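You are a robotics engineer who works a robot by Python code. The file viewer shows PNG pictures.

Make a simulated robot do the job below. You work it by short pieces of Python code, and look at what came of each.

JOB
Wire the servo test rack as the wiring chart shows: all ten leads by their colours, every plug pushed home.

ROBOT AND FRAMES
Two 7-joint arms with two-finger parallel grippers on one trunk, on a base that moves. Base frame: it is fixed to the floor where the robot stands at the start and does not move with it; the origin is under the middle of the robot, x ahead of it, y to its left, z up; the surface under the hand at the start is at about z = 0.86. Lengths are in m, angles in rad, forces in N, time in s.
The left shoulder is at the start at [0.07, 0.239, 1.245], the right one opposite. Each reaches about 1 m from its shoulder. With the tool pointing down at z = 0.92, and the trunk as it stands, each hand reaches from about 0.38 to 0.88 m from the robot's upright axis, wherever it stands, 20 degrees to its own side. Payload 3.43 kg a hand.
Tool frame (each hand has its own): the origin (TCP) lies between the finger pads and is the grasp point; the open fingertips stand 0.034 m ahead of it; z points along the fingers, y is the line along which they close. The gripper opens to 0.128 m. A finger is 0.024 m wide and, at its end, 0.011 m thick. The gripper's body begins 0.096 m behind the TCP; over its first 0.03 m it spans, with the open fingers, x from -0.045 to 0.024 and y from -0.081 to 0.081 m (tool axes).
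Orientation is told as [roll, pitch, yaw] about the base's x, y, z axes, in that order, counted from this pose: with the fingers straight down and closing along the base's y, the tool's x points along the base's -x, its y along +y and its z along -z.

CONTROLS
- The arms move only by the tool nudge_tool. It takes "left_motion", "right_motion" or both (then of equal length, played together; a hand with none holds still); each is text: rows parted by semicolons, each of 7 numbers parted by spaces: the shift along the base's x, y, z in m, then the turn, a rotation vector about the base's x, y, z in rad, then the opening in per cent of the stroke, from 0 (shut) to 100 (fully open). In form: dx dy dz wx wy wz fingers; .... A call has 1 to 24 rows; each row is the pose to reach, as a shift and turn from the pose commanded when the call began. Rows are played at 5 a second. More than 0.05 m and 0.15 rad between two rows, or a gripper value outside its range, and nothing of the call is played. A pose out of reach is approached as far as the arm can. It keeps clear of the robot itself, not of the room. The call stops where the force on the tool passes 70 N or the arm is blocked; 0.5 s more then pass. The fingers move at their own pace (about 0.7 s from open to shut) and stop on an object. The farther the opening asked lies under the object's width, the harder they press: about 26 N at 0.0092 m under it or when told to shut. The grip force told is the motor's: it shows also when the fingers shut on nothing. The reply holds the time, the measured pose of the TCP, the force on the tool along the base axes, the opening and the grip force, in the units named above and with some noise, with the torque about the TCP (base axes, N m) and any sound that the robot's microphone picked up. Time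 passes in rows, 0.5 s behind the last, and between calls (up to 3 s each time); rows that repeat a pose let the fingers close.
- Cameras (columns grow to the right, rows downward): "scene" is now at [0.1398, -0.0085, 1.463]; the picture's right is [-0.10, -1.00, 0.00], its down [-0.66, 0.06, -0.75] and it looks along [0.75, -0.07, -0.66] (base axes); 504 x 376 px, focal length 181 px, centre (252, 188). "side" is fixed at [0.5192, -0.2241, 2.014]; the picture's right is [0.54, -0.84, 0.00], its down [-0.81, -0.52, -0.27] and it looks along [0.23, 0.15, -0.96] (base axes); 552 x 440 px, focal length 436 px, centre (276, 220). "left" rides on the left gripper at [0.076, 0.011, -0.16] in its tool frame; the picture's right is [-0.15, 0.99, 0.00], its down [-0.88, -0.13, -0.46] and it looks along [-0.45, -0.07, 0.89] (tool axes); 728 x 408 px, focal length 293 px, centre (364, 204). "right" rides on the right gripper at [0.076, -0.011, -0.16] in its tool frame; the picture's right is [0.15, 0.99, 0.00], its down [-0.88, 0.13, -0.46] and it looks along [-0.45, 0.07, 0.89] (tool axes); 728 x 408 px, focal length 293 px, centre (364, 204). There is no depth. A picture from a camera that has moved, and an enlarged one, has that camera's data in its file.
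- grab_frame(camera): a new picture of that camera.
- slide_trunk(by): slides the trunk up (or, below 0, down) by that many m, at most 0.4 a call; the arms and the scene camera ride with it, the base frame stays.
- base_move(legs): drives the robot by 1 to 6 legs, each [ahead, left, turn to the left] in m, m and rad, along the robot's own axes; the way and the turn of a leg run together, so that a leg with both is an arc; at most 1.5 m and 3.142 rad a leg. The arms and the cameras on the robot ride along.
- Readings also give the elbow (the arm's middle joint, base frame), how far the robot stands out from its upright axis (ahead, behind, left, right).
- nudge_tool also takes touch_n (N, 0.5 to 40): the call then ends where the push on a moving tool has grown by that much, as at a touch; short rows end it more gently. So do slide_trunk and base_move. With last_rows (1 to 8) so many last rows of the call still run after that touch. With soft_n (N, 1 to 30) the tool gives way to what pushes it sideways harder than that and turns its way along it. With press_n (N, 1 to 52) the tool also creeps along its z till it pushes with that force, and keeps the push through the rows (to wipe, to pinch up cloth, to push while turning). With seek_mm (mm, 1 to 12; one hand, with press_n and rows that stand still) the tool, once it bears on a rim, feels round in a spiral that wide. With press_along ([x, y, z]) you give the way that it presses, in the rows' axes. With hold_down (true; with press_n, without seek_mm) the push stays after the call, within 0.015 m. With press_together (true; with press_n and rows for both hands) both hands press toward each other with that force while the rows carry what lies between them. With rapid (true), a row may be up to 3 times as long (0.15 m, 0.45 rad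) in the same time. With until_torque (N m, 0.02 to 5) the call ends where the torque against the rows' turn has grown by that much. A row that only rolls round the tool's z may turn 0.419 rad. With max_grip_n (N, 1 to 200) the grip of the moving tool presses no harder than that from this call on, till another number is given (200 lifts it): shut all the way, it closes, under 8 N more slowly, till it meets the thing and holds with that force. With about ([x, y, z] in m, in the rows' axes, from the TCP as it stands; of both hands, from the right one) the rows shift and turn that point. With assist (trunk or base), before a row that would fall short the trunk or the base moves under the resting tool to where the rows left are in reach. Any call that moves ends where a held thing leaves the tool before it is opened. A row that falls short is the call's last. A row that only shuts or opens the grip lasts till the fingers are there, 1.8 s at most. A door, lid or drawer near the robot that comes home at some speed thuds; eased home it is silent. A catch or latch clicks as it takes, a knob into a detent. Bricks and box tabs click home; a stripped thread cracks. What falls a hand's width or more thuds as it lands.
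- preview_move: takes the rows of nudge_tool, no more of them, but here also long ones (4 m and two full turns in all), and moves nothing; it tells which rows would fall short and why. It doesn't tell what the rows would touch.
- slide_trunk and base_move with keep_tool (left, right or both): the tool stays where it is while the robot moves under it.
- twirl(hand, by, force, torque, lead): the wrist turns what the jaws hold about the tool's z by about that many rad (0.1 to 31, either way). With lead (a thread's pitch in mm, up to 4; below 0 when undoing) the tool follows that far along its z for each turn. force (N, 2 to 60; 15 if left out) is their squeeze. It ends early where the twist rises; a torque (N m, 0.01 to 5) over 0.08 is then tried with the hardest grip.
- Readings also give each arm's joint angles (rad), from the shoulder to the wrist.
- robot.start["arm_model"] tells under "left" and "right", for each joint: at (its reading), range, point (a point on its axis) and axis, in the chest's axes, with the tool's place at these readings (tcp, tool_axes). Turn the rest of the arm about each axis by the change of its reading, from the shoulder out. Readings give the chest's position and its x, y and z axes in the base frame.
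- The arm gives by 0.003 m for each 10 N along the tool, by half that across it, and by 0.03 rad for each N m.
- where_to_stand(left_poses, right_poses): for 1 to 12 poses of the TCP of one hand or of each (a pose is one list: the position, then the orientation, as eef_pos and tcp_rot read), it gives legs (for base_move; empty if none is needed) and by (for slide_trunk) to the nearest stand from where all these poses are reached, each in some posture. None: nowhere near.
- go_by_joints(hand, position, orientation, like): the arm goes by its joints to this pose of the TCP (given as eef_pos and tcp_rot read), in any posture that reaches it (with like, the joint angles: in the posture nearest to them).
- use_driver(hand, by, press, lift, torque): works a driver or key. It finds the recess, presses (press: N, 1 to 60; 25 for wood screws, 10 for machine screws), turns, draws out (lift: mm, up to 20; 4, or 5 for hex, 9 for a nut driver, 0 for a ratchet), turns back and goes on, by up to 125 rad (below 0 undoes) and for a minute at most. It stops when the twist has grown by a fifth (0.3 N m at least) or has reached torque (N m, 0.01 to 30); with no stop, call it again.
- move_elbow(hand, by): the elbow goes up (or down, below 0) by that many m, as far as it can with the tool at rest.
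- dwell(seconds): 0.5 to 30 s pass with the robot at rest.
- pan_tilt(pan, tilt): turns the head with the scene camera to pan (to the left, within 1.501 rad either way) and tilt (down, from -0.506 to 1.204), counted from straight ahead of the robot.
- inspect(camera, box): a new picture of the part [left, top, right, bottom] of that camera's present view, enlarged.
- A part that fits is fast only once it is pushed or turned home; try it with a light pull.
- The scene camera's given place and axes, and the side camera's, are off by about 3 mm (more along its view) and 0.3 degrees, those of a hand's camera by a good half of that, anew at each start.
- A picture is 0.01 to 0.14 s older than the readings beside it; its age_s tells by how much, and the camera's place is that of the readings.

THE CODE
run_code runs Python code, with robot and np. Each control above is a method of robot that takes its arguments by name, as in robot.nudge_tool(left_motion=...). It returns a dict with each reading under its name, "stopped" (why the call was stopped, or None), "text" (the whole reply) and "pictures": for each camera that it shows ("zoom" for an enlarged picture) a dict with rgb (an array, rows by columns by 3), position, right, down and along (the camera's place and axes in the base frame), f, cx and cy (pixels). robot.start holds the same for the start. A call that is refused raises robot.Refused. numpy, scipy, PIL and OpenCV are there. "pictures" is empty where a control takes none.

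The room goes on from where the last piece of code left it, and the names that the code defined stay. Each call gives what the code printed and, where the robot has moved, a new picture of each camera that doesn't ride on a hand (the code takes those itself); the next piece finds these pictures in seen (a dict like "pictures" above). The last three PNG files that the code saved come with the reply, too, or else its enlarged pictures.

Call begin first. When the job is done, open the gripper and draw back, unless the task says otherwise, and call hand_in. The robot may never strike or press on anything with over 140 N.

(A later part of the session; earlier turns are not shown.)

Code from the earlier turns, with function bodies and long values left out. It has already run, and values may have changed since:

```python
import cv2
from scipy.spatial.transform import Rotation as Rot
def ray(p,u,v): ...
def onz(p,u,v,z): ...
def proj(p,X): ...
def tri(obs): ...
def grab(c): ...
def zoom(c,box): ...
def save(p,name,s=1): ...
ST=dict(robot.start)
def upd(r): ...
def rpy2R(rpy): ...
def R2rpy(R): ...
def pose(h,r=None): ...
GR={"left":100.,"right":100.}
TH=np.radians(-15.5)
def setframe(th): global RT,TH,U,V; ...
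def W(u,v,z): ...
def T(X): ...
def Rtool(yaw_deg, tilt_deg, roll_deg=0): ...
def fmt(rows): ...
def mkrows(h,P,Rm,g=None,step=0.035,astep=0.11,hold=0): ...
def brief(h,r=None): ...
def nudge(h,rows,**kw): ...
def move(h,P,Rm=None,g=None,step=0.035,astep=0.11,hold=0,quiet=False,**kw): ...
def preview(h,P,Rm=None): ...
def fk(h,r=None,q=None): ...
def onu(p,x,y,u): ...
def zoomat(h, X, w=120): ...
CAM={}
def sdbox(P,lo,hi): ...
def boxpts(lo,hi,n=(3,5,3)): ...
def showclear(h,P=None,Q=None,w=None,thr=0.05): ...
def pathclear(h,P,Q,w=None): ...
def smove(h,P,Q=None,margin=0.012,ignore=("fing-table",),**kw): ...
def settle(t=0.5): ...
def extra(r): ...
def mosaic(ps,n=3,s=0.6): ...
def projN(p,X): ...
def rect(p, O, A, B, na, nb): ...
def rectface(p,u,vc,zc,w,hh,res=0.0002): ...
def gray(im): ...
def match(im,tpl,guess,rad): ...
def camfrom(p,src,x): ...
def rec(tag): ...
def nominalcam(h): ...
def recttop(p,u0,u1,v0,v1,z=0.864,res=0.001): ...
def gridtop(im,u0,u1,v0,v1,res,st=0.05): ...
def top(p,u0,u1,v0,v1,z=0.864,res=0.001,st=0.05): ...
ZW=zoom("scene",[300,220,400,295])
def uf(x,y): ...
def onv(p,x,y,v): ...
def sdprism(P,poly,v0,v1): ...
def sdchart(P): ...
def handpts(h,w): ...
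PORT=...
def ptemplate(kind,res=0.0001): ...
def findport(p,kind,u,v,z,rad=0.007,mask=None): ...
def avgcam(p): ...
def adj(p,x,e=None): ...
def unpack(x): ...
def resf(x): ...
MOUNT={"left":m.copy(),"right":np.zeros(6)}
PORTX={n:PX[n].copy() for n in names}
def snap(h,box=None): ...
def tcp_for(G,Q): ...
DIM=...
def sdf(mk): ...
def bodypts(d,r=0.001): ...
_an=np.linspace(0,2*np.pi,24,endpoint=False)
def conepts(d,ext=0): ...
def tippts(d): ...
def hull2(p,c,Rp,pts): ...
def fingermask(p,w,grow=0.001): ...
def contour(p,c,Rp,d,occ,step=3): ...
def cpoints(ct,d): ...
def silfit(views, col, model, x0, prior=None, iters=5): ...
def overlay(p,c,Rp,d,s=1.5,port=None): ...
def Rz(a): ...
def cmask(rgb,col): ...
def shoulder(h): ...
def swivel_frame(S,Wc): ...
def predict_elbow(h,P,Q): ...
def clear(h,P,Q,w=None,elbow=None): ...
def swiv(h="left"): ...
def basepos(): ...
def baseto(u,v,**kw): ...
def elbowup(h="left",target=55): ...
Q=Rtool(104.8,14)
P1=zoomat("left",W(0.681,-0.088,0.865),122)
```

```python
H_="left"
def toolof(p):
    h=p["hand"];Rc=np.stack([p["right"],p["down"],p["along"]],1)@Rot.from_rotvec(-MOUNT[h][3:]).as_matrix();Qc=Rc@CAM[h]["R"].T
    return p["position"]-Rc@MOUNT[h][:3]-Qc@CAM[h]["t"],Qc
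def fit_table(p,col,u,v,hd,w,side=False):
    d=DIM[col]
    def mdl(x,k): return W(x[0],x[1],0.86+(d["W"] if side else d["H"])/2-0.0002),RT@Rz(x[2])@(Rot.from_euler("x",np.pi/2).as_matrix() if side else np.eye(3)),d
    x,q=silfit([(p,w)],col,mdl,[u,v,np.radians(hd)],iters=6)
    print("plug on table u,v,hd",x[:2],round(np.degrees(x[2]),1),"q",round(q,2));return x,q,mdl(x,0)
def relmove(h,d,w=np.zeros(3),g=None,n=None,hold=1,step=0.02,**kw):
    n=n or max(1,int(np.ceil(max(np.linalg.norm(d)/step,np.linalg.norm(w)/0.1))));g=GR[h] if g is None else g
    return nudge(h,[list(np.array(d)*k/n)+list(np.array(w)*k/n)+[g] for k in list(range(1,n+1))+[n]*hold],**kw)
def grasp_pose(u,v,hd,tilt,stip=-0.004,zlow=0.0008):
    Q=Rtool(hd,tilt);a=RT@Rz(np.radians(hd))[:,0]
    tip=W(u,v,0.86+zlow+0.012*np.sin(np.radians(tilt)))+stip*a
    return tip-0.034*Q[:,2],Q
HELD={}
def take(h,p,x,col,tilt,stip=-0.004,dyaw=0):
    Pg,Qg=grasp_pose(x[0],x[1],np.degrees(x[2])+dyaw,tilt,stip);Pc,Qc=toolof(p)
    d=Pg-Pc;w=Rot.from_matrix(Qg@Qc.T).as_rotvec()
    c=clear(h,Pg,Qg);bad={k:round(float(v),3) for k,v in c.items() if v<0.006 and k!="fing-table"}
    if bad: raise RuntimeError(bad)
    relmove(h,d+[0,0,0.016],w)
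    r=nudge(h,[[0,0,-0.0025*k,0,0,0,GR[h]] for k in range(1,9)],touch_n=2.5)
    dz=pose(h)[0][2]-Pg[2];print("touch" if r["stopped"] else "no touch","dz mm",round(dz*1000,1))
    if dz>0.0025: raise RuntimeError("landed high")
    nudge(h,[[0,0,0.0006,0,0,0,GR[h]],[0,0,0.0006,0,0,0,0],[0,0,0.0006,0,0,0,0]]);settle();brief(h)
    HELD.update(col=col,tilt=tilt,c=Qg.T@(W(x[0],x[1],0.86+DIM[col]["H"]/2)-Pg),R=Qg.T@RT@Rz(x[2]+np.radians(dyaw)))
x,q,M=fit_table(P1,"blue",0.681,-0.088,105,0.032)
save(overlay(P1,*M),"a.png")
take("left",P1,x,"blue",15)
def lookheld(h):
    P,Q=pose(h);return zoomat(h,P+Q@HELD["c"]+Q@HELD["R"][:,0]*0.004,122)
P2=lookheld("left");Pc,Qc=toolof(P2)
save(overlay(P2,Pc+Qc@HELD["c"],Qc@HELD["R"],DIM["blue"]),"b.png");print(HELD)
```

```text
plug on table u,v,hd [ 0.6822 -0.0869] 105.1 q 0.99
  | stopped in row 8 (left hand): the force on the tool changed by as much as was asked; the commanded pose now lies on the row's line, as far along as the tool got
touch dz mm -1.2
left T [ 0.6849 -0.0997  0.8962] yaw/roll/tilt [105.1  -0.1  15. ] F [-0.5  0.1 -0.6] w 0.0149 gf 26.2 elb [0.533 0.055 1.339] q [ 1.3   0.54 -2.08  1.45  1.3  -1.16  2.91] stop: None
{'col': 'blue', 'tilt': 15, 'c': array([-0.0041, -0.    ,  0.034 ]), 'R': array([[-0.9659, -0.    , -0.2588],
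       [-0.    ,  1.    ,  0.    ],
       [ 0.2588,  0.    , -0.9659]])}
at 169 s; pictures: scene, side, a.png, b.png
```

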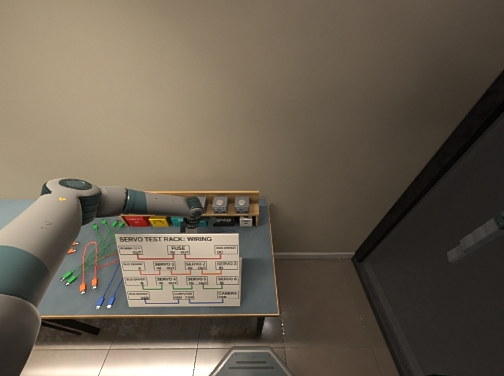

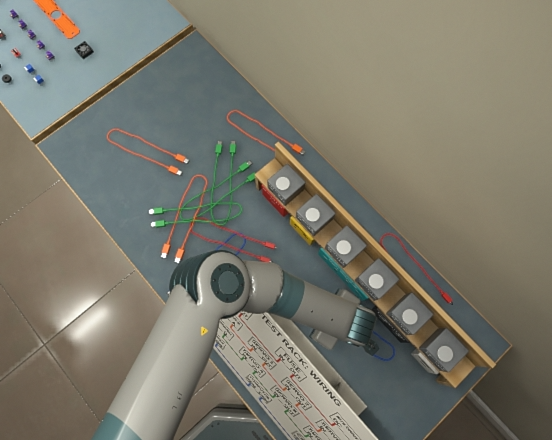

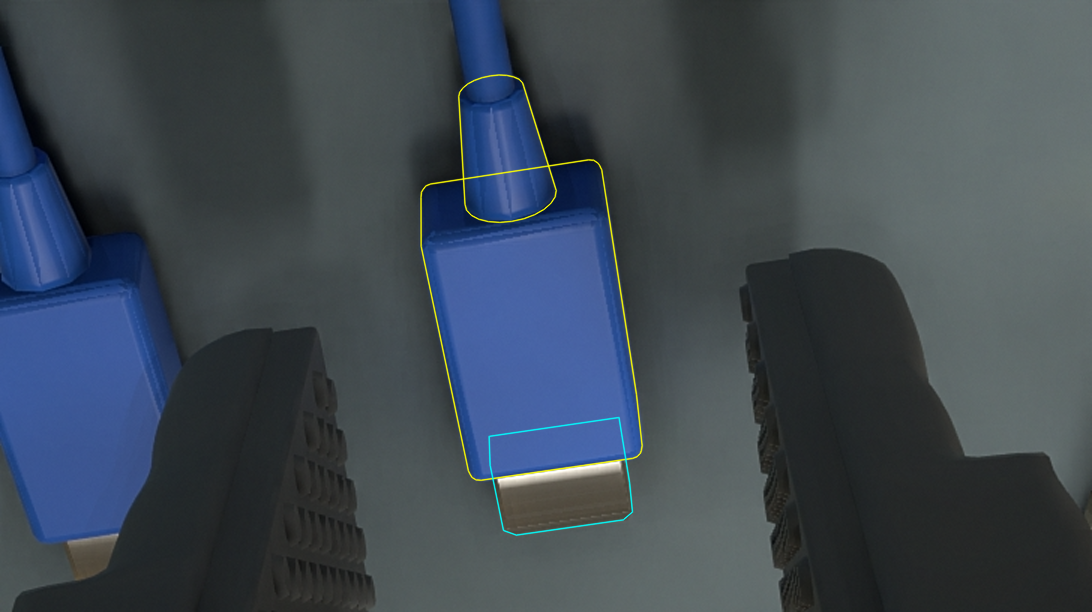

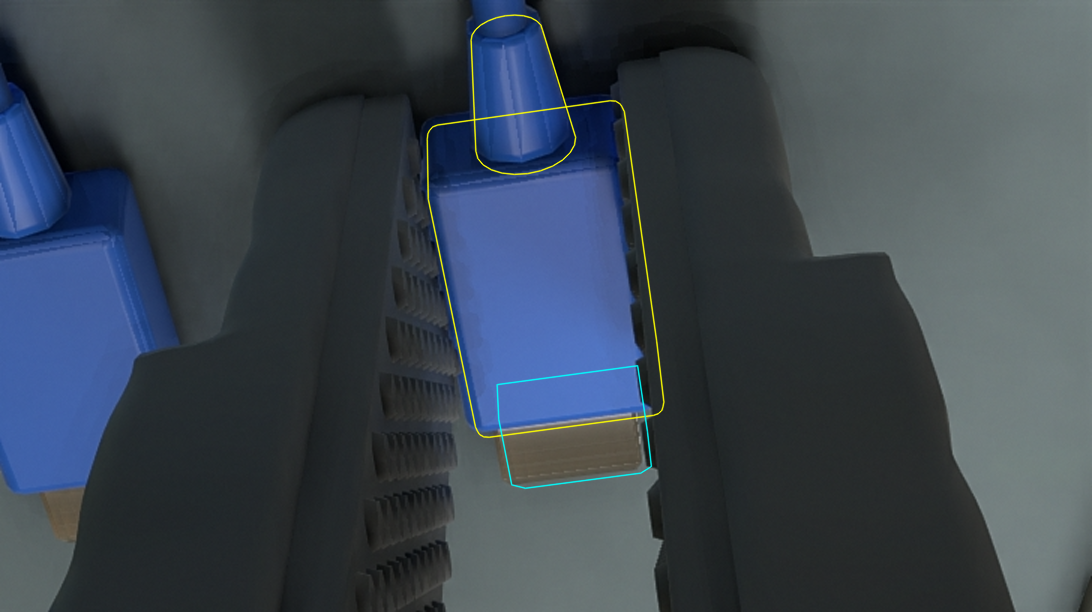

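```python
def fit_held(p,c0=None,R0_=None,sp=0.0015,sd=0.0005,sa=(0.01,0.03,0.02),w=None):
    c0=HELD["c"] if c0 is None else c0;R0_=HELD["R"] if R0_ is None else R0_
    Pc,Qc=toolof(p);d=DIM[HELD["col"]];rv=c0-CAM[p["hand"]]["t"];rv/=np.linalg.norm(rv)
    def mdl(x,k): return Pc+Qc@(c0+x[:3]),Qc@R0_@Rot.from_rotvec(x[3:]).as_matrix(),d
    x,q=silfit([(p,w or ST[p["hand"]+"_gripper_width"])],HELD["col"],mdl,np.zeros(6),prior=lambda x:np.r_[x[:3]/sp,x[:3]@rv/sd,x[3:]/np.array(sa)]*3,iters=6)
    print("in hand: shift mm (plug axes)",np.round(R0_.T@x[:3]*1000,2),"turn deg",np.round(np.degrees(x[3:]),1),"q",round(q,2))
    return c0+x[:3],R0_@Rot.from_rotvec(x[3:]).as_matrix(),mdl(x,0)
def path(h,wps,g=None,step=0.025,astep=0.1,margin=0.008,ignore=("fing-table",),**kw):
    g=GR[h] if g is None else g
    ps=[];p,Q=pose(h)
    for P1_,Q1 in wps:
        rv=Rot.from_matrix(Q1@Q.T).as_rotvec();n=max(1,int(np.ceil(max(np.linalg.norm(P1_-p)/step,np.linalg.norm(rv)/astep))))
        ps+=[(p+(P1_-p)*k/n,Rot.from_rotvec(rv*k/n).as_matrix()@Q) for k in range(1,n+1)];p,Q=P1_,Q1
    out={}
    for P_,Q_ in ps:
        for k,v in clear(h,P_,Q_).items(): out[k]=min(out.get(k,9),v)
    bad={k:round(float(v),3) for k,v in out.items() if v<margin and k not in ignore}
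    if bad: raise RuntimeError("path too close: %s"%bad)
    i=0
    while i<len(ps):
        p,Q=pose(h);rows=[]
        for P_,Q_ in ps[i:i+16]:
            rv=Rot.from_matrix(Q_@Q.T).as_rotvec()
            if np.linalg.norm(rv)>2.5: break
            rows.append(list(P_-p)+list(rv)+[g])
        r=nudge(h,rows,**kw);i+=len(rows)
        if r["stopped"]: brief(h);raise RuntimeError(r["stopped"])
        c=clear(h,*pose(h),elbow=ST[h+"_elbow"])
        if min(c["fore-chart"],c["upper-chart"])<0.015: print("  arm near chart",round(c["fore-chart"],3),round(c["upper-chart"],3));elbowup(h,50)
    brief(h);return r
def plugpose(X,hd,pitch=0):
    # tool pose that puts the held plug's centre at X (table frame) with this heading
    Rp=RT@Rz(np.radians(hd))@Rot.from_euler("y",pitch,degrees=True).as_matrix();Q=Rp@HELD["R"].T
    return W(*X)-Q@HELD["c"],Q
def bestu(h,v,z,hd,lo=0.66,hi=0.765,pitch=0):
    best=None
    for u in np.arange(lo,hi+1e-6,0.005):
        c=clear(h,*plugpose((u,v,z),hd,pitch));m_=min(x for k,x in c.items() if "table" not in k)
        if best is None or m_>best[0]: best=(m_,u)
    return best
c,Rr,M=fit_held(P2,sa=(0.003,0.003,0.02));HELD["c"]=c;HELD["R0"]=HELD["R"].copy()
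c,Rr,M=fit_held(P2);HELD["ref"]=(c,Rr)
relmove("left",[0,0,0.03]);settle()
P3=lookheld("left");c,Rr,M=fit_held(P3);save(overlay(P3,*M),"a.png")
wp=[]
for v,hd in [(-0.11,90),(-0.14,75),(-0.17,60),(-0.20,45),(-0.23,30),(-0.26,15),(-0.30,0)]:
    m_,u=bestu("left",v,0.90,hd);print(v,hd,round(m_,3),round(u,3));wp.append(plugpose((u,v,0.90),hd))
path("left",wp);settle();showclear("left");print(swiv())
P3=lookheld("left");c,Rr,M=fit_held(P3);save(overlay(P3,*M),"b.png")
save(snap("left"),"c.png",1.5)
```

```text
in hand: shift mm (plug axes) [-0.56 -0.08 -0.21] turn deg [-0.  -0.   0.2] q 0.88
in hand: shift mm (plug axes) [-0.08 -0.03  0.02] turn deg [ 0.  -0.9  0.2] q 0.92
in hand: shift mm (plug axes) [ 0.   -0.14  0.01] turn deg [ 0.  -0.3  0. ] q 1.0
-0.11 90 0.027 0.685
-0.14 75 0.025 0.69
-0.17 60 0.025 0.705
-0.2 45 0.021 0.725
-0.23 30 0.023 0.74
-0.26 15 0.025 0.755
-0.3 0 0.03 0.755
left T [ 0.7433 -0.2996  0.9308] yaw/roll/tilt [ 0.2 -0.1 14.4] F [ 0.2  0.1 -0.6] w 0.0148 gf 25.9 elb [ 0.585 -0.048  1.37 ] q [ 1.42  0.29 -2.17  1.51  1.11 -0.88  1.52] stop: None
  clear: {'fing-rack': 0.03, 'fing-table': 0.035, 'body-rack': 0.03, 'cam-chart': 0.032, 'wrist-chart': 0.043, 'fore-chart': 0.05}
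63.6
in hand: shift mm (plug axes) [ 0.02 -0.2  -0.01] turn deg [-0.  -0.2  0.2] q 1.0
at 176 s; pictures: scene, side, a.png, b.png, c.png
```

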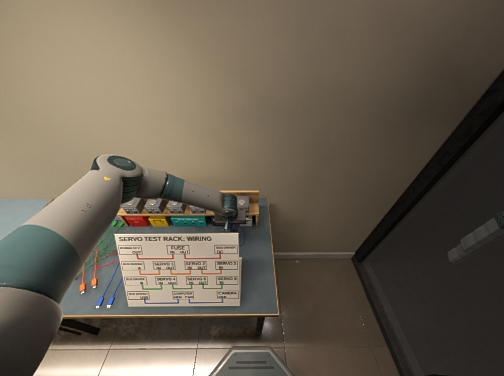

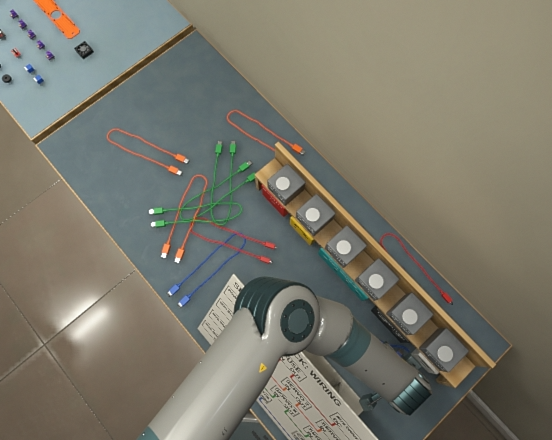

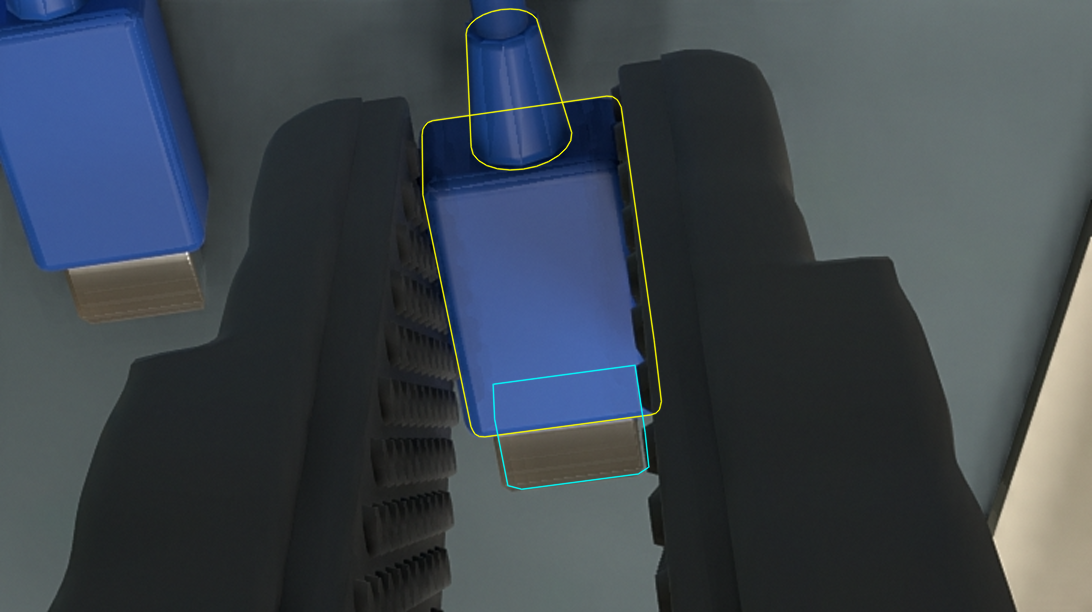

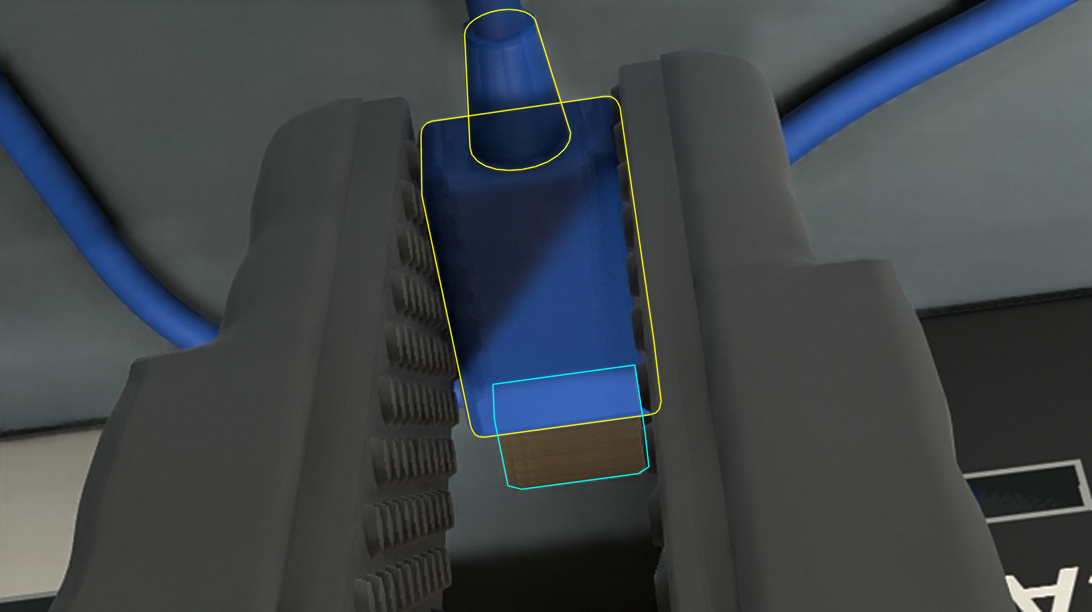

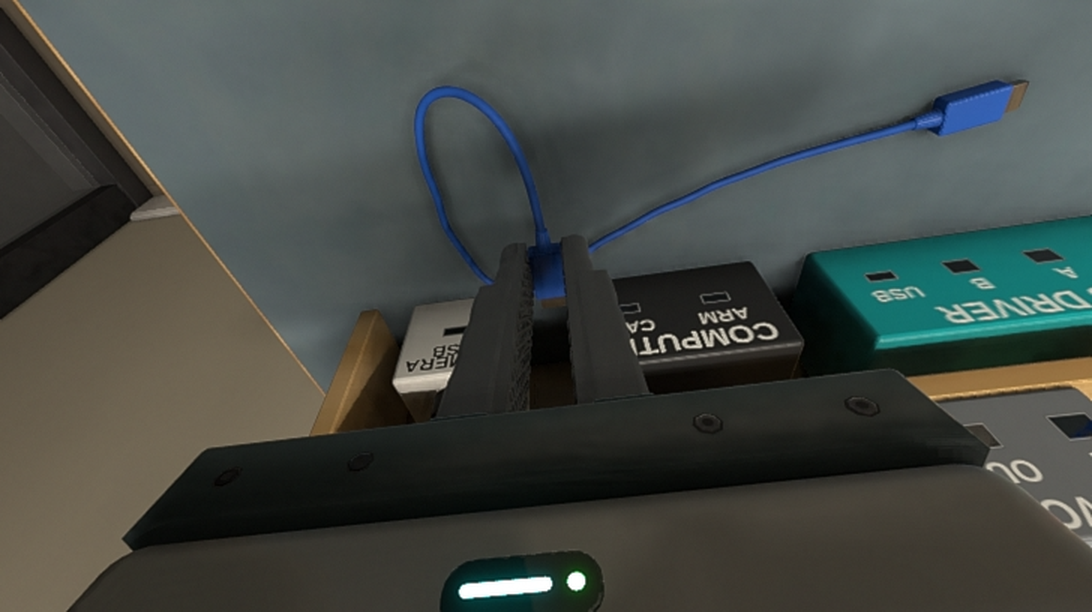

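```python
def plugmask(p,c,Rp,d,grow=3):
    mk=np.zeros(p["rgb"].shape[:2],np.uint8)
    for pts in(bodypts(d),tippts(d),conepts(d)): cv2.fillConvexPoly(mk,np.round(hull2(p,c,Rp,pts)[0]).astype(np.int32),1)
    return cv2.dilate(mk,np.ones((2*grow+1,)*2,np.uint8))>0
def findport2(p,name,occ=None,rad=0.004,guess=(0,0)):
    kind=PORT[name][0];u,v,z=T(PORTX[name]);v+=guess[0];z+=guess[1];res=0.0001;w=0.0181+2*rad;hh=0.0141+2*rad
    im=rectface(p,u,v,z,w,hh,res);g=im.min(2).astype(np.float32)
    ok=np.ones(g.shape,np.float32) if occ is None else (rectface(dict(p,rgb=(~occ).astype(np.uint8)*255),u,v,z,w,hh,res)>250).astype(np.float32)
    fr,inn,d=ptemplate(kind);cc=lambda a,k:cv2.matchTemplate(a,k,cv2.TM_CCORR)
    nf=cc(ok,fr);ni=cc(ok,inn)
    m_=(cc(g*ok,fr)/(nf+1)-cc(g*ok,inn)/(ni+1))*np.sqrt(np.minimum(nf/fr.sum(),ni/inn.sum()).clip(0,1))
    j,i=np.unravel_index(m_.argmax(),m_.shape)
    return dict(X=W(u,v+w/2-(i+90)*res,z+hh/2-(j+70)*res),s=float(m_.max()))
def drawport(im,p,X,kind,s=1.5):
    if kind=="dc": pts=np.array([X+V*0.0035*np.cos(a)+np.array([0,0,.0035*np.sin(a)]) for a in _an])
    else: hh=0.0047 if kind=="sv" else 0.003;pts=np.array([X+V*a*0.0067+np.array([0,0,b*hh]) for a,b in((1,1),(1,-1),(-1,-1),(-1,1))])
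    cv2.polylines(im,[np.round((projN(p,pts)*s-0.5)*8).astype(np.int32)],True,(255,0,255),1,cv2.LINE_AA,3);return im
def held_now(p):
    c,Rr,M=fit_held(p);c0,R0_=HELD["ref"]
    # pose at the grasp, plus the change seen since
    cc=HELD["c"]+(c-c0);RR=HELD["R"]@R0_.T@Rr
    return cc,RR,M
def aim(h,name,fname=None):
    p=lookheld(h);cc,RR,M=held_now(p);d=DIM[HELD["col"]];Pc,Qc=toolof(p)
    f=findport2(p,name,fingermask(p,ST[h+"_gripper_width"],0.0005)|plugmask(p,*M))
    Rp=Qc@RR;tip=Pc+Qc@cc+Rp[:,0]*(d["L"]/2-0.00025+d["tl"])
    e=T(f["X"]-tip);ang=Rot.from_matrix(RT.T@Rp).as_euler("ZYX",degrees=True)
    print(name,"port-tip mm",np.round(e*1000,2),"seen vs map",np.round(T(f["X"]-PORTX[name])*1000,1)[1:],"score",round(f["s"]),"yaw/pitch/roll",np.round(ang,1))
    if fname: save(drawport(overlay(p,*M),p,f["X"],PORT[name][0]),fname)
    return e,Rp,f,tip
def preplace(h,name,gap=0.006,dz=0):
    d=DIM[HELD["col"]];X=T(PORTX[name])-[gap+d["L"]/2+d["tl"],0,-dz];return plugpose(X,0)
path("left",[preplace("left","CUSB",0.012,0.004),preplace("left","CUSB")]);settle();showclear("left")
e,Rp,f,tip=aim("left","CUSB","a.png")
```

```text
left T [ 0.7525 -0.3579  0.9222] yaw/roll/tilt [ 0.1  0.3 15.2] F [-0.6  0.4  0.2] w 0.0148 gf 25.9 elb [ 0.588 -0.104  1.352] q [ 1.38  0.16 -2.15  1.39  1.14 -0.91  1.52] stop: None
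  clear: {'fing-rack': 0.02, 'fing-table': 0.026, 'body-rack': 0.022, 'cam-chart': 0.043, 'wrist-chart': 0.047}
in hand: shift mm (plug axes) [-0.01 -0.18  0.02] turn deg [-0.  -0.2  0.2] q 0.99
CUSB port-tip mm [ 7.81  0.57 -1.31] seen vs map [0.1 0.3] score 59 yaw/pitch/roll [0.1 0.5 0.2]
at 178 s; pictures: scene, side, a.png
```

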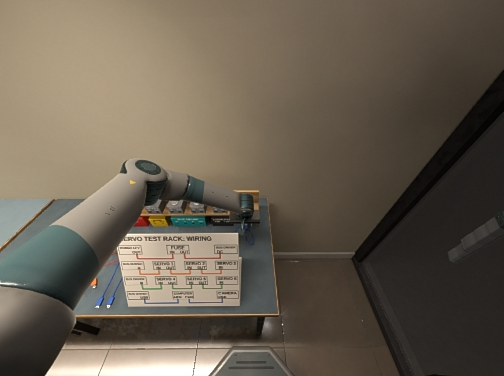

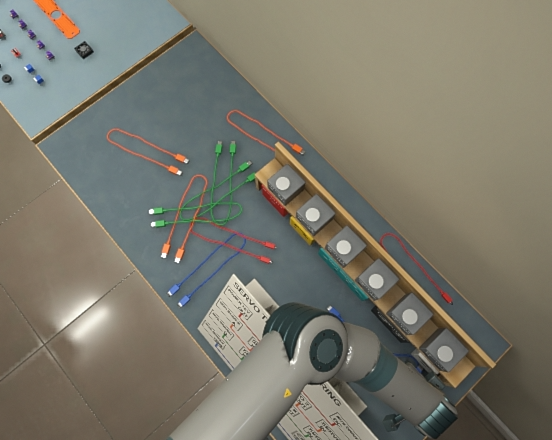

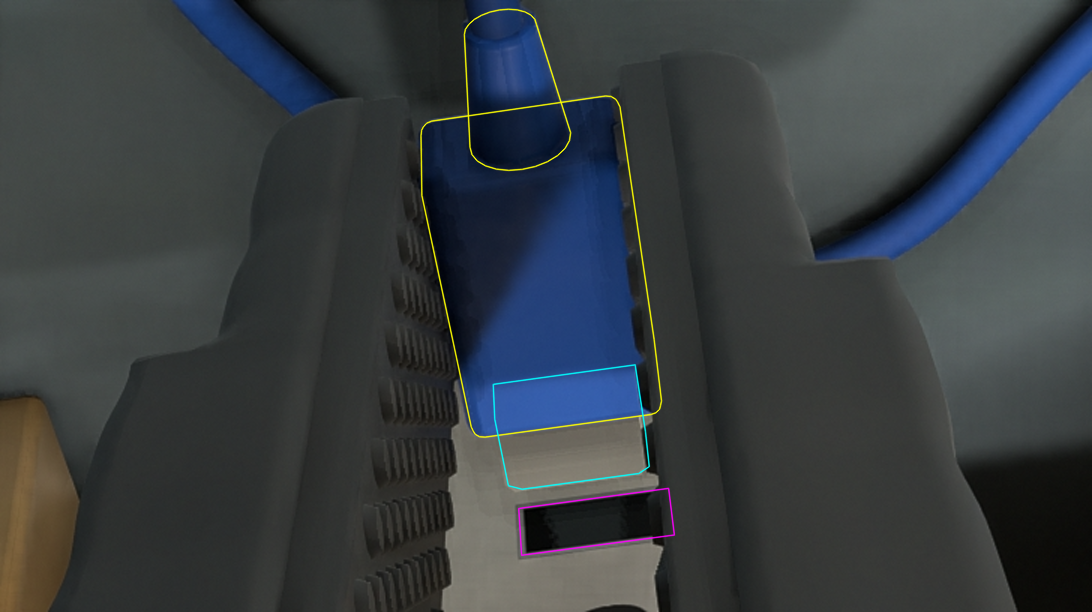

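```python
relmove("left",W(0.002,e[1]+0.00035,e[2]));settle()
e,Rp,f,tip=aim("left","CUSB","a.png")
def tipu(h):
    P,Q=pose(h);d=DIM[HELD["col"]];return T(P+Q@(HELD["c"]+HELD["R"][:,0]*(d["L"]/2-0.00025+d["tl"])))
def depth(h,name): return round((tipu(h)[0]-T(PORTX[name])[0])*1000,1)
r=nudge("left",[list(W(0.0015*k,0,0))+[0,0,0,0] for k in range(1,12)],touch_n=5);brief("left");print("depth",depth("left","CUSB"))
settle();brief("left");print("depth",depth("left","CUSB"),T(ST["left_wrist_torque"]))
e,Rp,f,tip=aim("left","CUSB","b.png")
```

```text
in hand: shift mm (plug axes) [-0.03 -0.26  0.03] turn deg [-0.  -0.3  0. ] q 1.0
CUSB port-tip mm [ 5.89 -0.47 -0.39] seen vs map [-0.6 -0.2] score 62 yaw/pitch/roll [-0.1  0.5  0.2]
  | stopped in row 9 (left hand): the force on the tool changed by as much as was asked; the commanded pose now lies on the row's line, as far along as the tool got
left T [ 0.7631 -0.3567  0.9212] yaw/roll/tilt [ 0.   0.4 15.2] F [ 0.6 -0.3 -1.2] w 0.0148 gf 26.1 elb [ 0.588 -0.105  1.35 ] q [ 1.37  0.15 -2.14  1.34  1.16 -0.9   1.47] stop: stopped in row 9 (left hand): the force on the tool changed by as much as was asked; the commanded pose now lies on the row's line, as far along as the tool got
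depth 2.5
left T [ 0.7632 -0.3567  0.9213] yaw/roll/tilt [-0.   0.3 15.1] F [ 0.1  0.1 -2.4] w 0.0148 gf 25.5 elb [ 0.588 -0.105  1.35 ] q [ 1.37  0.15 -2.14  1.34  1.16 -0.9   1.47] stop: None
depth 2.5 [-0.0177  0.0262  0.04  ]
in hand: shift mm (plug axes) [-0.06 -0.27 -0.01] turn deg [-0.1 -0.   0. ] q 1.0
CUSB port-tip mm [-2.49 -0.95  0.02] seen vs map [-0.5 -0.8] score 8 yaw/pitch/roll [-0.1  0.8  0.2]
at 182 s; pictures: scene, side, a.png, b.png
```

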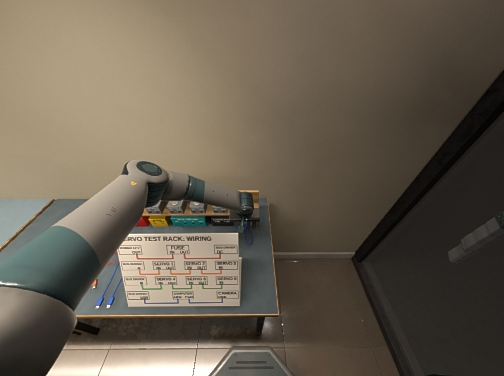

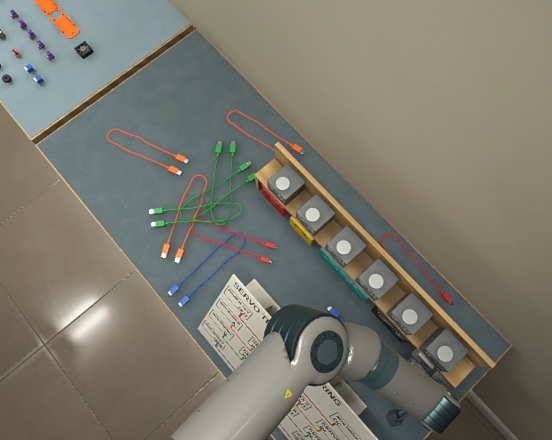

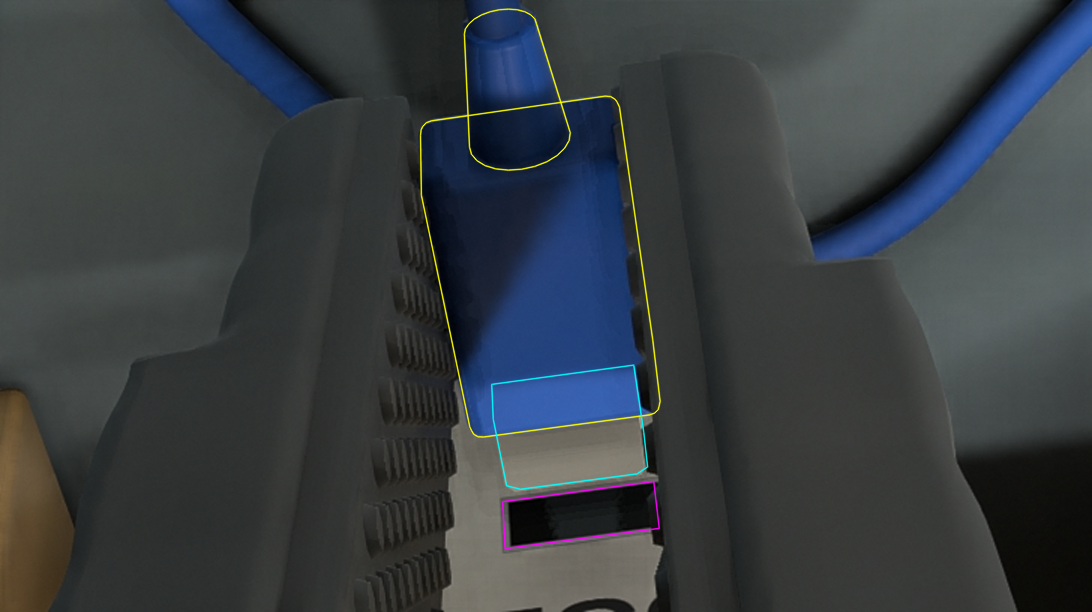

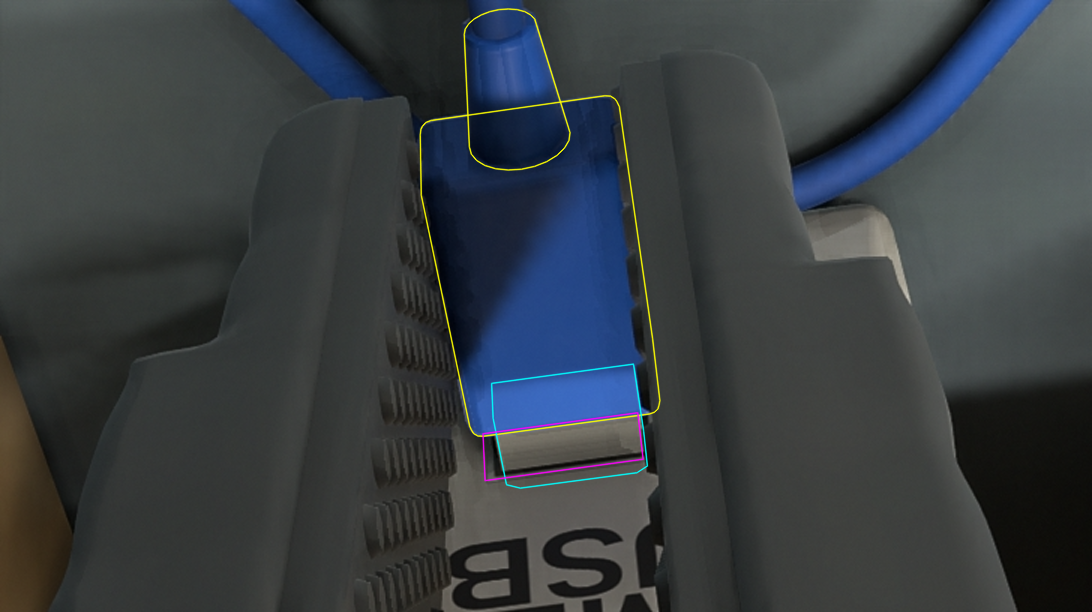

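```python
for i in range(7):
    r=nudge("left",[list(W(0.0015,0,0))+[0,0,0,0]]*3)
    F=T(ST["left_wrist_force"]);print(i,"depth",depth("left","CUSB"),"F",np.round(F,1),"tq",np.round(T(ST["left_wrist_torque"]),2))
    if F[0]<-16 or r["stopped"] or "click" in r["text"]: break
e,Rp,f,tip=aim("left","CUSB","b.png")
```

```text
0 depth 2.5 F [-1.6  0.5 -3.4] tq [0.02 0.16 0.  ]
1 depth 2.4 F [-5.3  0.6 -1.4] tq [0.02 0.2  0.  ]
2 depth 4.9 F [-7.8 -1.4 -1.5] tq [-0.02  0.27 -0.03]
3 depth 5.1 F [-8.   0.6 -0.6] tq [ 0.03  0.31 -0.01]
4 depth 5.4 F [-10.7   1.4  -1.3] tq [0.06 0.38 0.02]
  | heard: snap
5 depth 8.6 F [-8.   0.1 -1.1] tq [0.01 0.28 0.03]
6 depth 9.5 F [-8.5  1.  -1.3] tq [0.04 0.33 0.02]
in hand: shift mm (plug axes) [-0.08 -0.35 -0.03] turn deg [-0.  -0.5 -0.2] q 0.95
CUSB port-tip mm [-9.02 -1.01  4.83] seen vs map [-1.8  3.7] score 2 yaw/pitch/roll [-0.3  0.9  0.2]
at 187 s; pictures: scene, side, b.png
```

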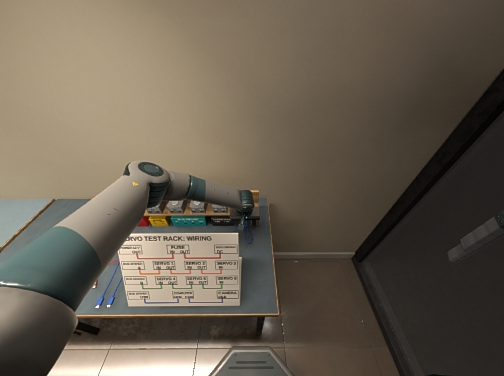

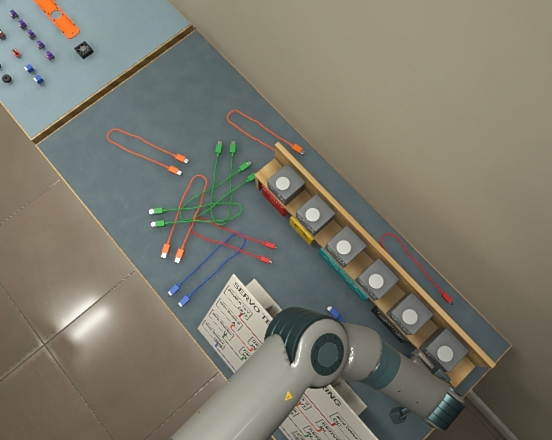

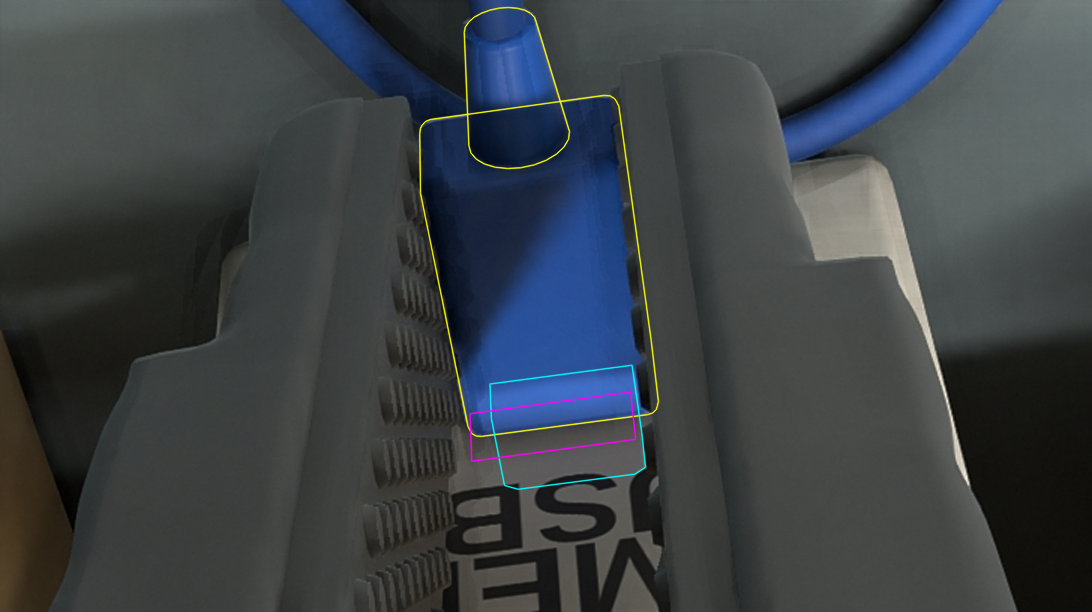

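```python
def stepu(h,du,name,n=3):
    r=nudge(h,[list(W(du,0,0))+[0,0,0,GR[h]]]*n);F=T(ST[h+"_wrist_force"]);print("  du",du,"depth",depth(h,name),"F",np.round(F,1));return r,F
stepu("left",0.0012,"CUSB")
for i in range(6):
    r,F=stepu("left",-0.001,"CUSB")
    if F[0]>2.0: break
stepu("left",0.001,"CUSB")
nudge("left",[[0,0,0,0,0,0,20]]*3)
Q=pose("left")[1]
relmove("left",W(-0.012,0,0.035));settle()
save(zoomat("left",PORTX["CUSB"]-0.012*U,122),"a.png",1.5)
relmove("left",W(-0.005,0.1,0.02),g=60);settle();showclear("left")
save(zoomat("left",PORTX["CUSB"]-0.012*U,122),"b.png",1.5)
L=snap("left");save(L,"c.png",1.5)
```

```text
du 0.0012 depth 9.5 F [-9.4  0.6 -0.6]
  du -0.001 depth 9.5 F [-9.2  0.2 -1.5]
  du -0.001 depth 9.5 F [-6.9  0.8 -2.2]
  du -0.001 depth 9.5 F [-4.9  0.8 -2.2]
  du -0.001 depth 9.5 F [-1.9 -1.1 -2.8]
  du -0.001 depth 9.6 F [-0.6 -2.2 -3.8]
  du -0.001 depth 9.6 F [ 1.2 -3.  -3.8]
  du 0.001 depth 9.5 F [-0.4 -3.2 -3.2]
  clear: {'fing-rack': 0.019, 'cam-chart': 0.019}
at 198 s; pictures: scene, side, a.png, b.png, c.png
```

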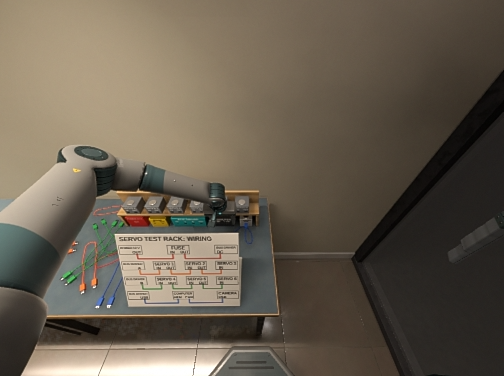

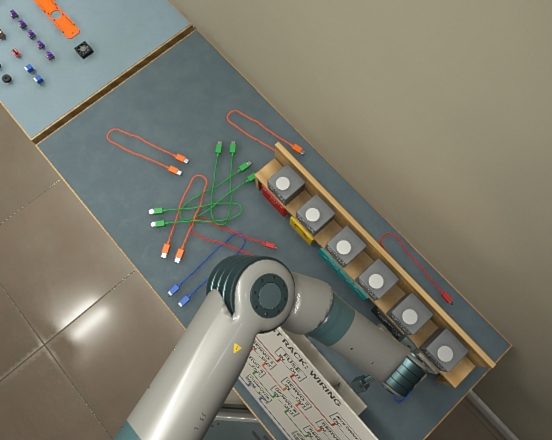

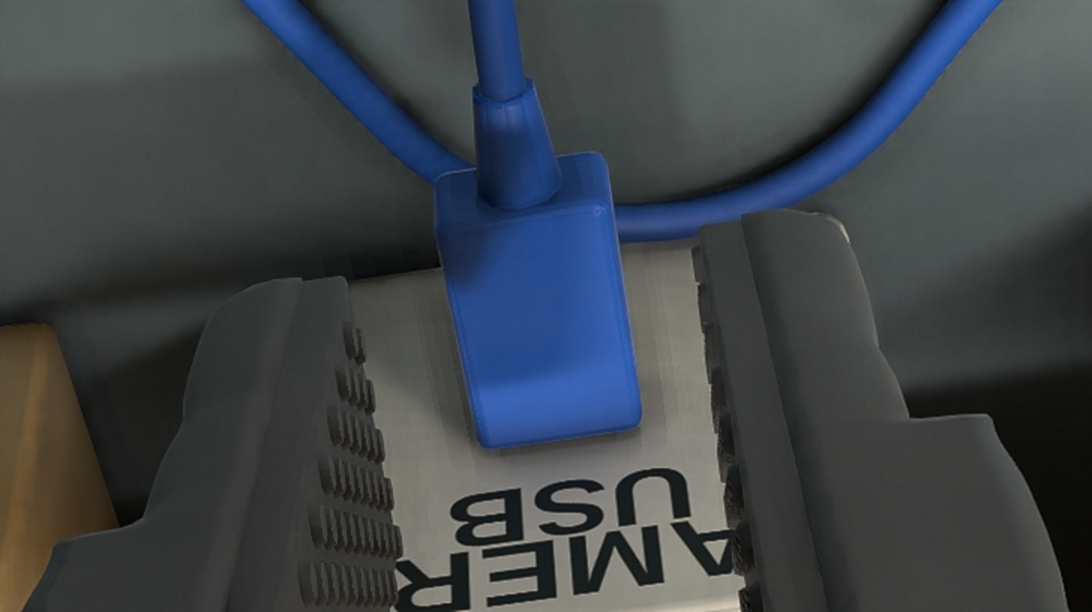

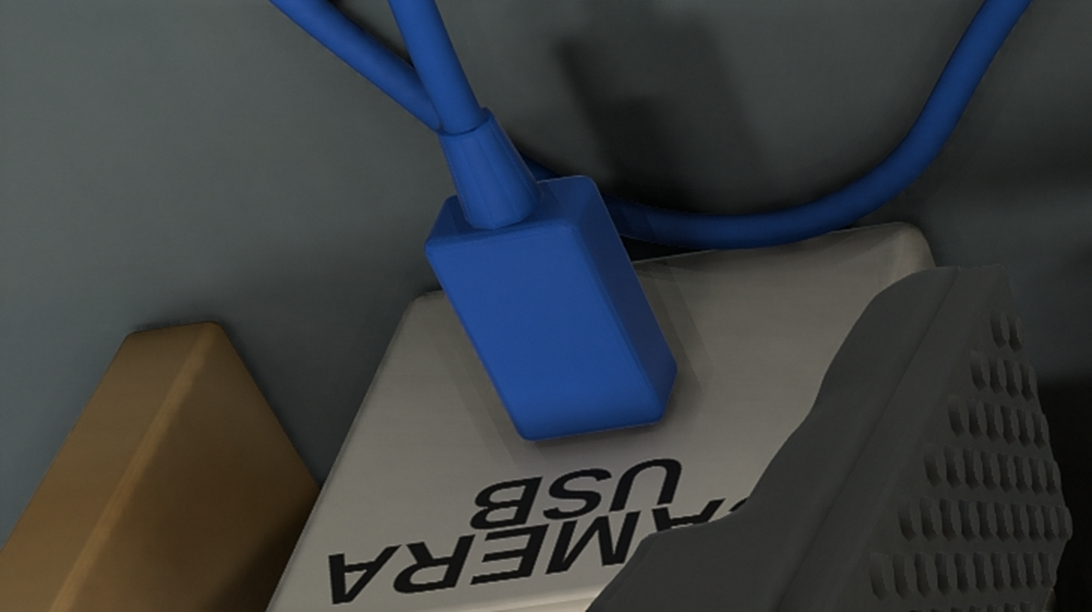

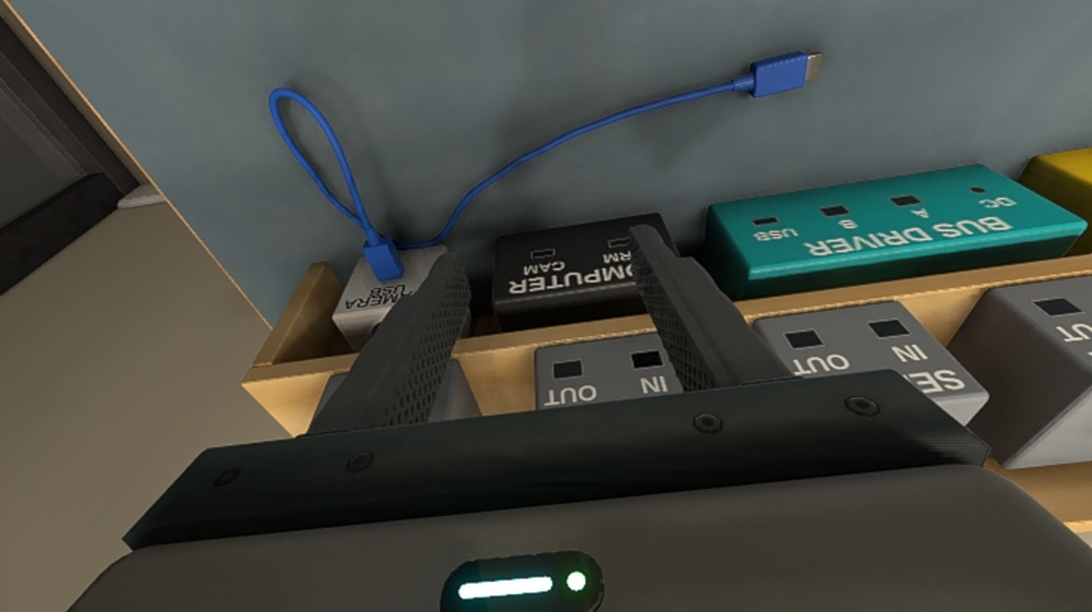

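```python
print(T(onz(L,780/1.5,75/1.5,0.866)),T(onz(L,735/1.5,86/1.5,0.865)))
def Rt(yaw,tilt,roll=0): return Rtool(yaw,tilt,roll)
def tipp(u,v,z,Q): return W(u,v,z)-0.034*Q[:,2],Q
def bestu_tip(h,v,z,Q,lo=0.66,hi=0.77,w=None):
    best=None
    for u in np.arange(lo,hi+1e-6,0.005):
        c=clear(h,*tipp(u,v,z,Q),w);m_=min(x for k,x in c.items() if "table" not in k)
        if best is None or m_>best[0]: best=(m_,u)
    return best
def turn_in_gap(h,v0,v1,y0,y1,z=0.92,tilt=12,g=None):
    n=max(1,int(np.ceil(abs(y1-y0)/15)));wp=[]
    for k in range(1,n+1):
        v=v0+(v1-v0)*k/n;Q=Rt(y0+(y1-y0)*k/n,tilt);m_,u=bestu_tip(h,v,z,Q);wp.append(tipp(u,v,z,Q))
    return path(h,wp,g=g)
nudge("left",[[0,0,0,0,0,0,25]]*2)
turn_in_gap("left",-0.25,-0.10,0,85,z=0.915);settle();showclear("left")
P1=zoomat("left",W(0.715,-0.095,0.865),140)
x,q,M=fit_table(P1,"blue",0.715,-0.095,95,0.032);save(overlay(P1,*M),"a.png")
for dy in(0,-8,-15):
  for rl in(0,-6,6,10):
    Q=Rt(np.degrees(x[2])+dy,15,rl);c=clear("left",*tipp(x[0],x[1]-0.004,0.864,Q));print(dy,rl,round(c["body-rack"],4),round(c["fing-table"],4))
```

```text
[ 0.7208 -0.125   0.866 ] [ 0.7229 -0.1474  0.865 ]
left T [ 0.6876 -0.1074  0.9485] yaw/roll/tilt [85.3  0.1 12. ] F [-0.4 -0.5 -0.6] w 0.0316 gf 0.1 elb [0.527 0.084 1.364] q [ 1.37  0.62 -2.03  1.63  1.23 -1.2   2.65] stop: None
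  clear: {'body-chart': 0.024, 'body-rack': 0.027, 'cam-chart': 0.049, 'wrist-chart': 0.038}
plug on table u,v,hd [ 0.7212 -0.1256] 94.5 q 1.0
0 0 -0.0144 0.0009
0 -6 -0.0005 -0.002
0 6 -0.0293 -0.002
0 10 -0.0293 -0.0039
-8 0 -0.0084 0.0009
-8 -6 0.0058 -0.002
-8 6 -0.0222 -0.002
-8 10 -0.032 -0.0039
-15 0 -0.0059 0.0009
-15 -6 0.0081 -0.002
-15 6 -0.0206 -0.002
-15 10 -0.0277 -0.0039
at 204 s; pictures: scene, side, a.png
```

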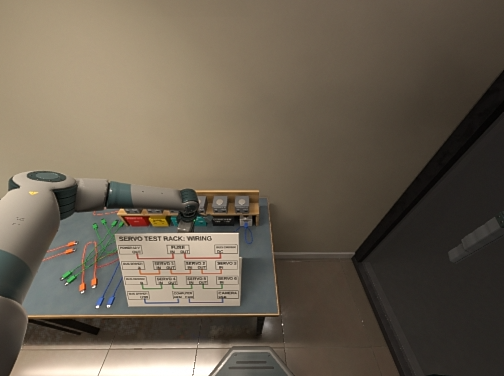

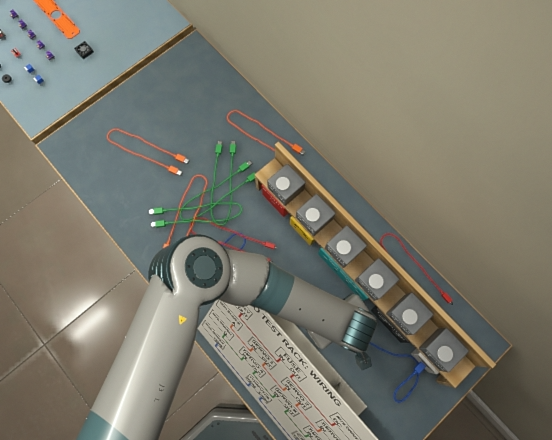

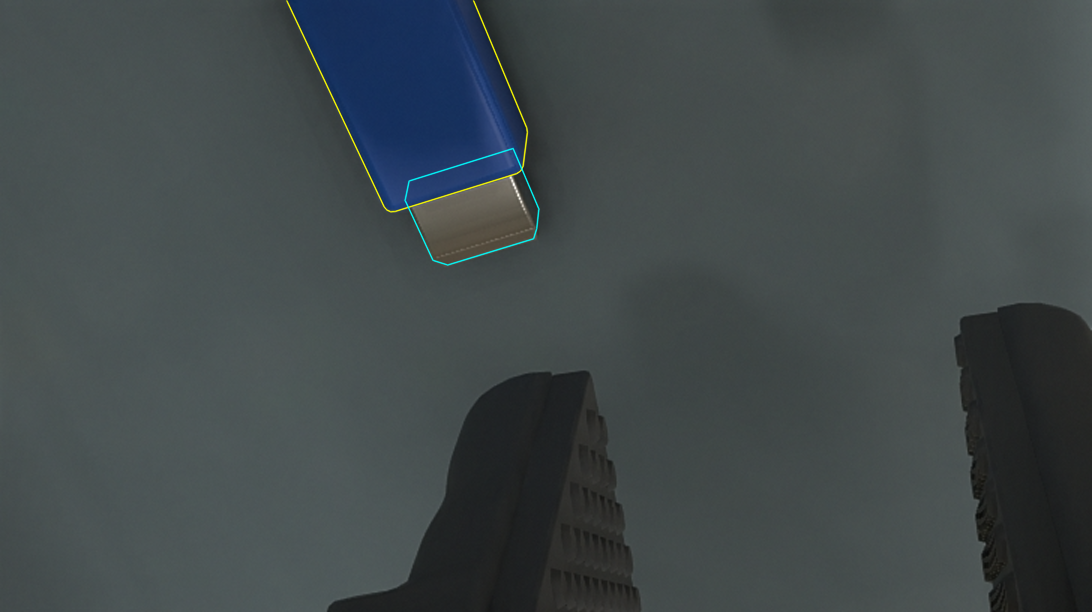

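```python
def take(h,p,x,col,tilt,stip=-0.004,dyaw=0,lat=0.0,g=None,hi=0.0025,margin=0.006):
    hd=np.degrees(x[2])+dyaw
    off=lat*np.array([-np.sin(np.radians(hd)),np.cos(np.radians(hd))])
    Pg,Qg=grasp_pose(x[0]+off[0],x[1]+off[1],hd,tilt,stip);Pc,Qc=toolof(p)
    d=Pg-Pc;w=Rot.from_matrix(Qg@Qc.T).as_rotvec();g=GR[h] if g is None else g
    c=clear(h,Pg,Qg,g*0.00128);bad={k:round(float(v),3) for k,v in c.items() if v<margin and k!="fing-table"}
    if bad: raise RuntimeError(bad)
    relmove(h,d+[0,0,0.018],w,g=g,hold=2)
    r=nudge(h,[[0,0,-0.0025*k,0,0,0,g] for k in range(1,11)],touch_n=2.5)
    dz=pose(h)[0][2]-Pg[2];print("touch" if r["stopped"] else "no touch","dz mm",round(dz*1000,1))
    if dz>hi: raise RuntimeError("landed high")
    gs=list(np.arange(g-8,12,-8)) if lat else []
    nudge(h,[[0,0,0.0006,0,0,0,gg] for gg in [g]+gs+[0,0]]);settle();brief(h)
    HELD.clear();HELD.update(col=col,tilt=tilt,c=Qg.T@(W(x[0]+off[0],x[1]+off[1],0.86+DIM[col]["H"]/2)-Pg),R=Qg.T@RT@Rz(np.radians(hd)))
    return register(h)
def register(h,fname="b.png"):
    p=lookheld(h);HELD["c"][1]=-0.0005
    c,Rr,M=fit_held(p,sa=(0.003,0.003,0.02),sp=0.006,sd=0.006) if False else fit_plane(p)
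    HELD["c"]=c
    c,Rr,M=fit_held(p);HELD["ref"]=(c,Rr);save(overlay(p,*M),fname);return p
def fit_plane(p):
    # the plug lies on the table in the shut fingers: only its place along its own axis and a small side shift are free
    c0=HELD["c"];R0_=HELD["R"];Pc,Qc=toolof(p);d=DIM[HELD["col"]];best=None
    def mdl(x,k): return Pc+Qc@(c0+R0_[:,0]*x[0]+R0_[:,1]*x[1]),Qc@R0_,d
    for s0 in(0,-0.004,0.004):
        x,q=silfit([(p,ST[p["hand"]+"_gripper_width"])],HELD["col"],mdl,[s0,0],prior=lambda x:np.array([x[0]/0.01,x[1]/0.0002])*3,iters=6)
        if best is None or q>best[1]+0.02: best=(x,q)
        if q>0.8: break
    x,q=best;print("along its axis mm",np.round(x*1000,2),"q",round(q,2))
    return c0+R0_[:,0]*x[0],R0_,mdl(x,0)
P2=take("left",P1,x,"blue",15,dyaw=-4,lat=0.030,g=67)
save(snap("left"),"a.png",1.5)
```

```text
| stopped in row 9 (left hand): the force on the tool changed by as much as was asked; the commanded pose now lies on the row's line, as far along as the tool got
touch dz mm 0.1
left T [ 0.6917 -0.14    0.8965] yaw/roll/tilt [90.5 -0.1 15.1] F [-0.5  0.2  0.6] w 0.015 gf 26.0 elb [0.545 0.032 1.325] q [ 1.28  0.49 -2.03  1.48  1.2  -1.21  2.76] stop: None
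along its axis mm [-10.58   0.02] q 0.93
in hand: shift mm (plug axes) [-0.06  0.03  0.07] turn deg [ 0.1 -0.1  0.1] q 0.99
at 211 s; pictures: scene, side, b.png, a.png
```

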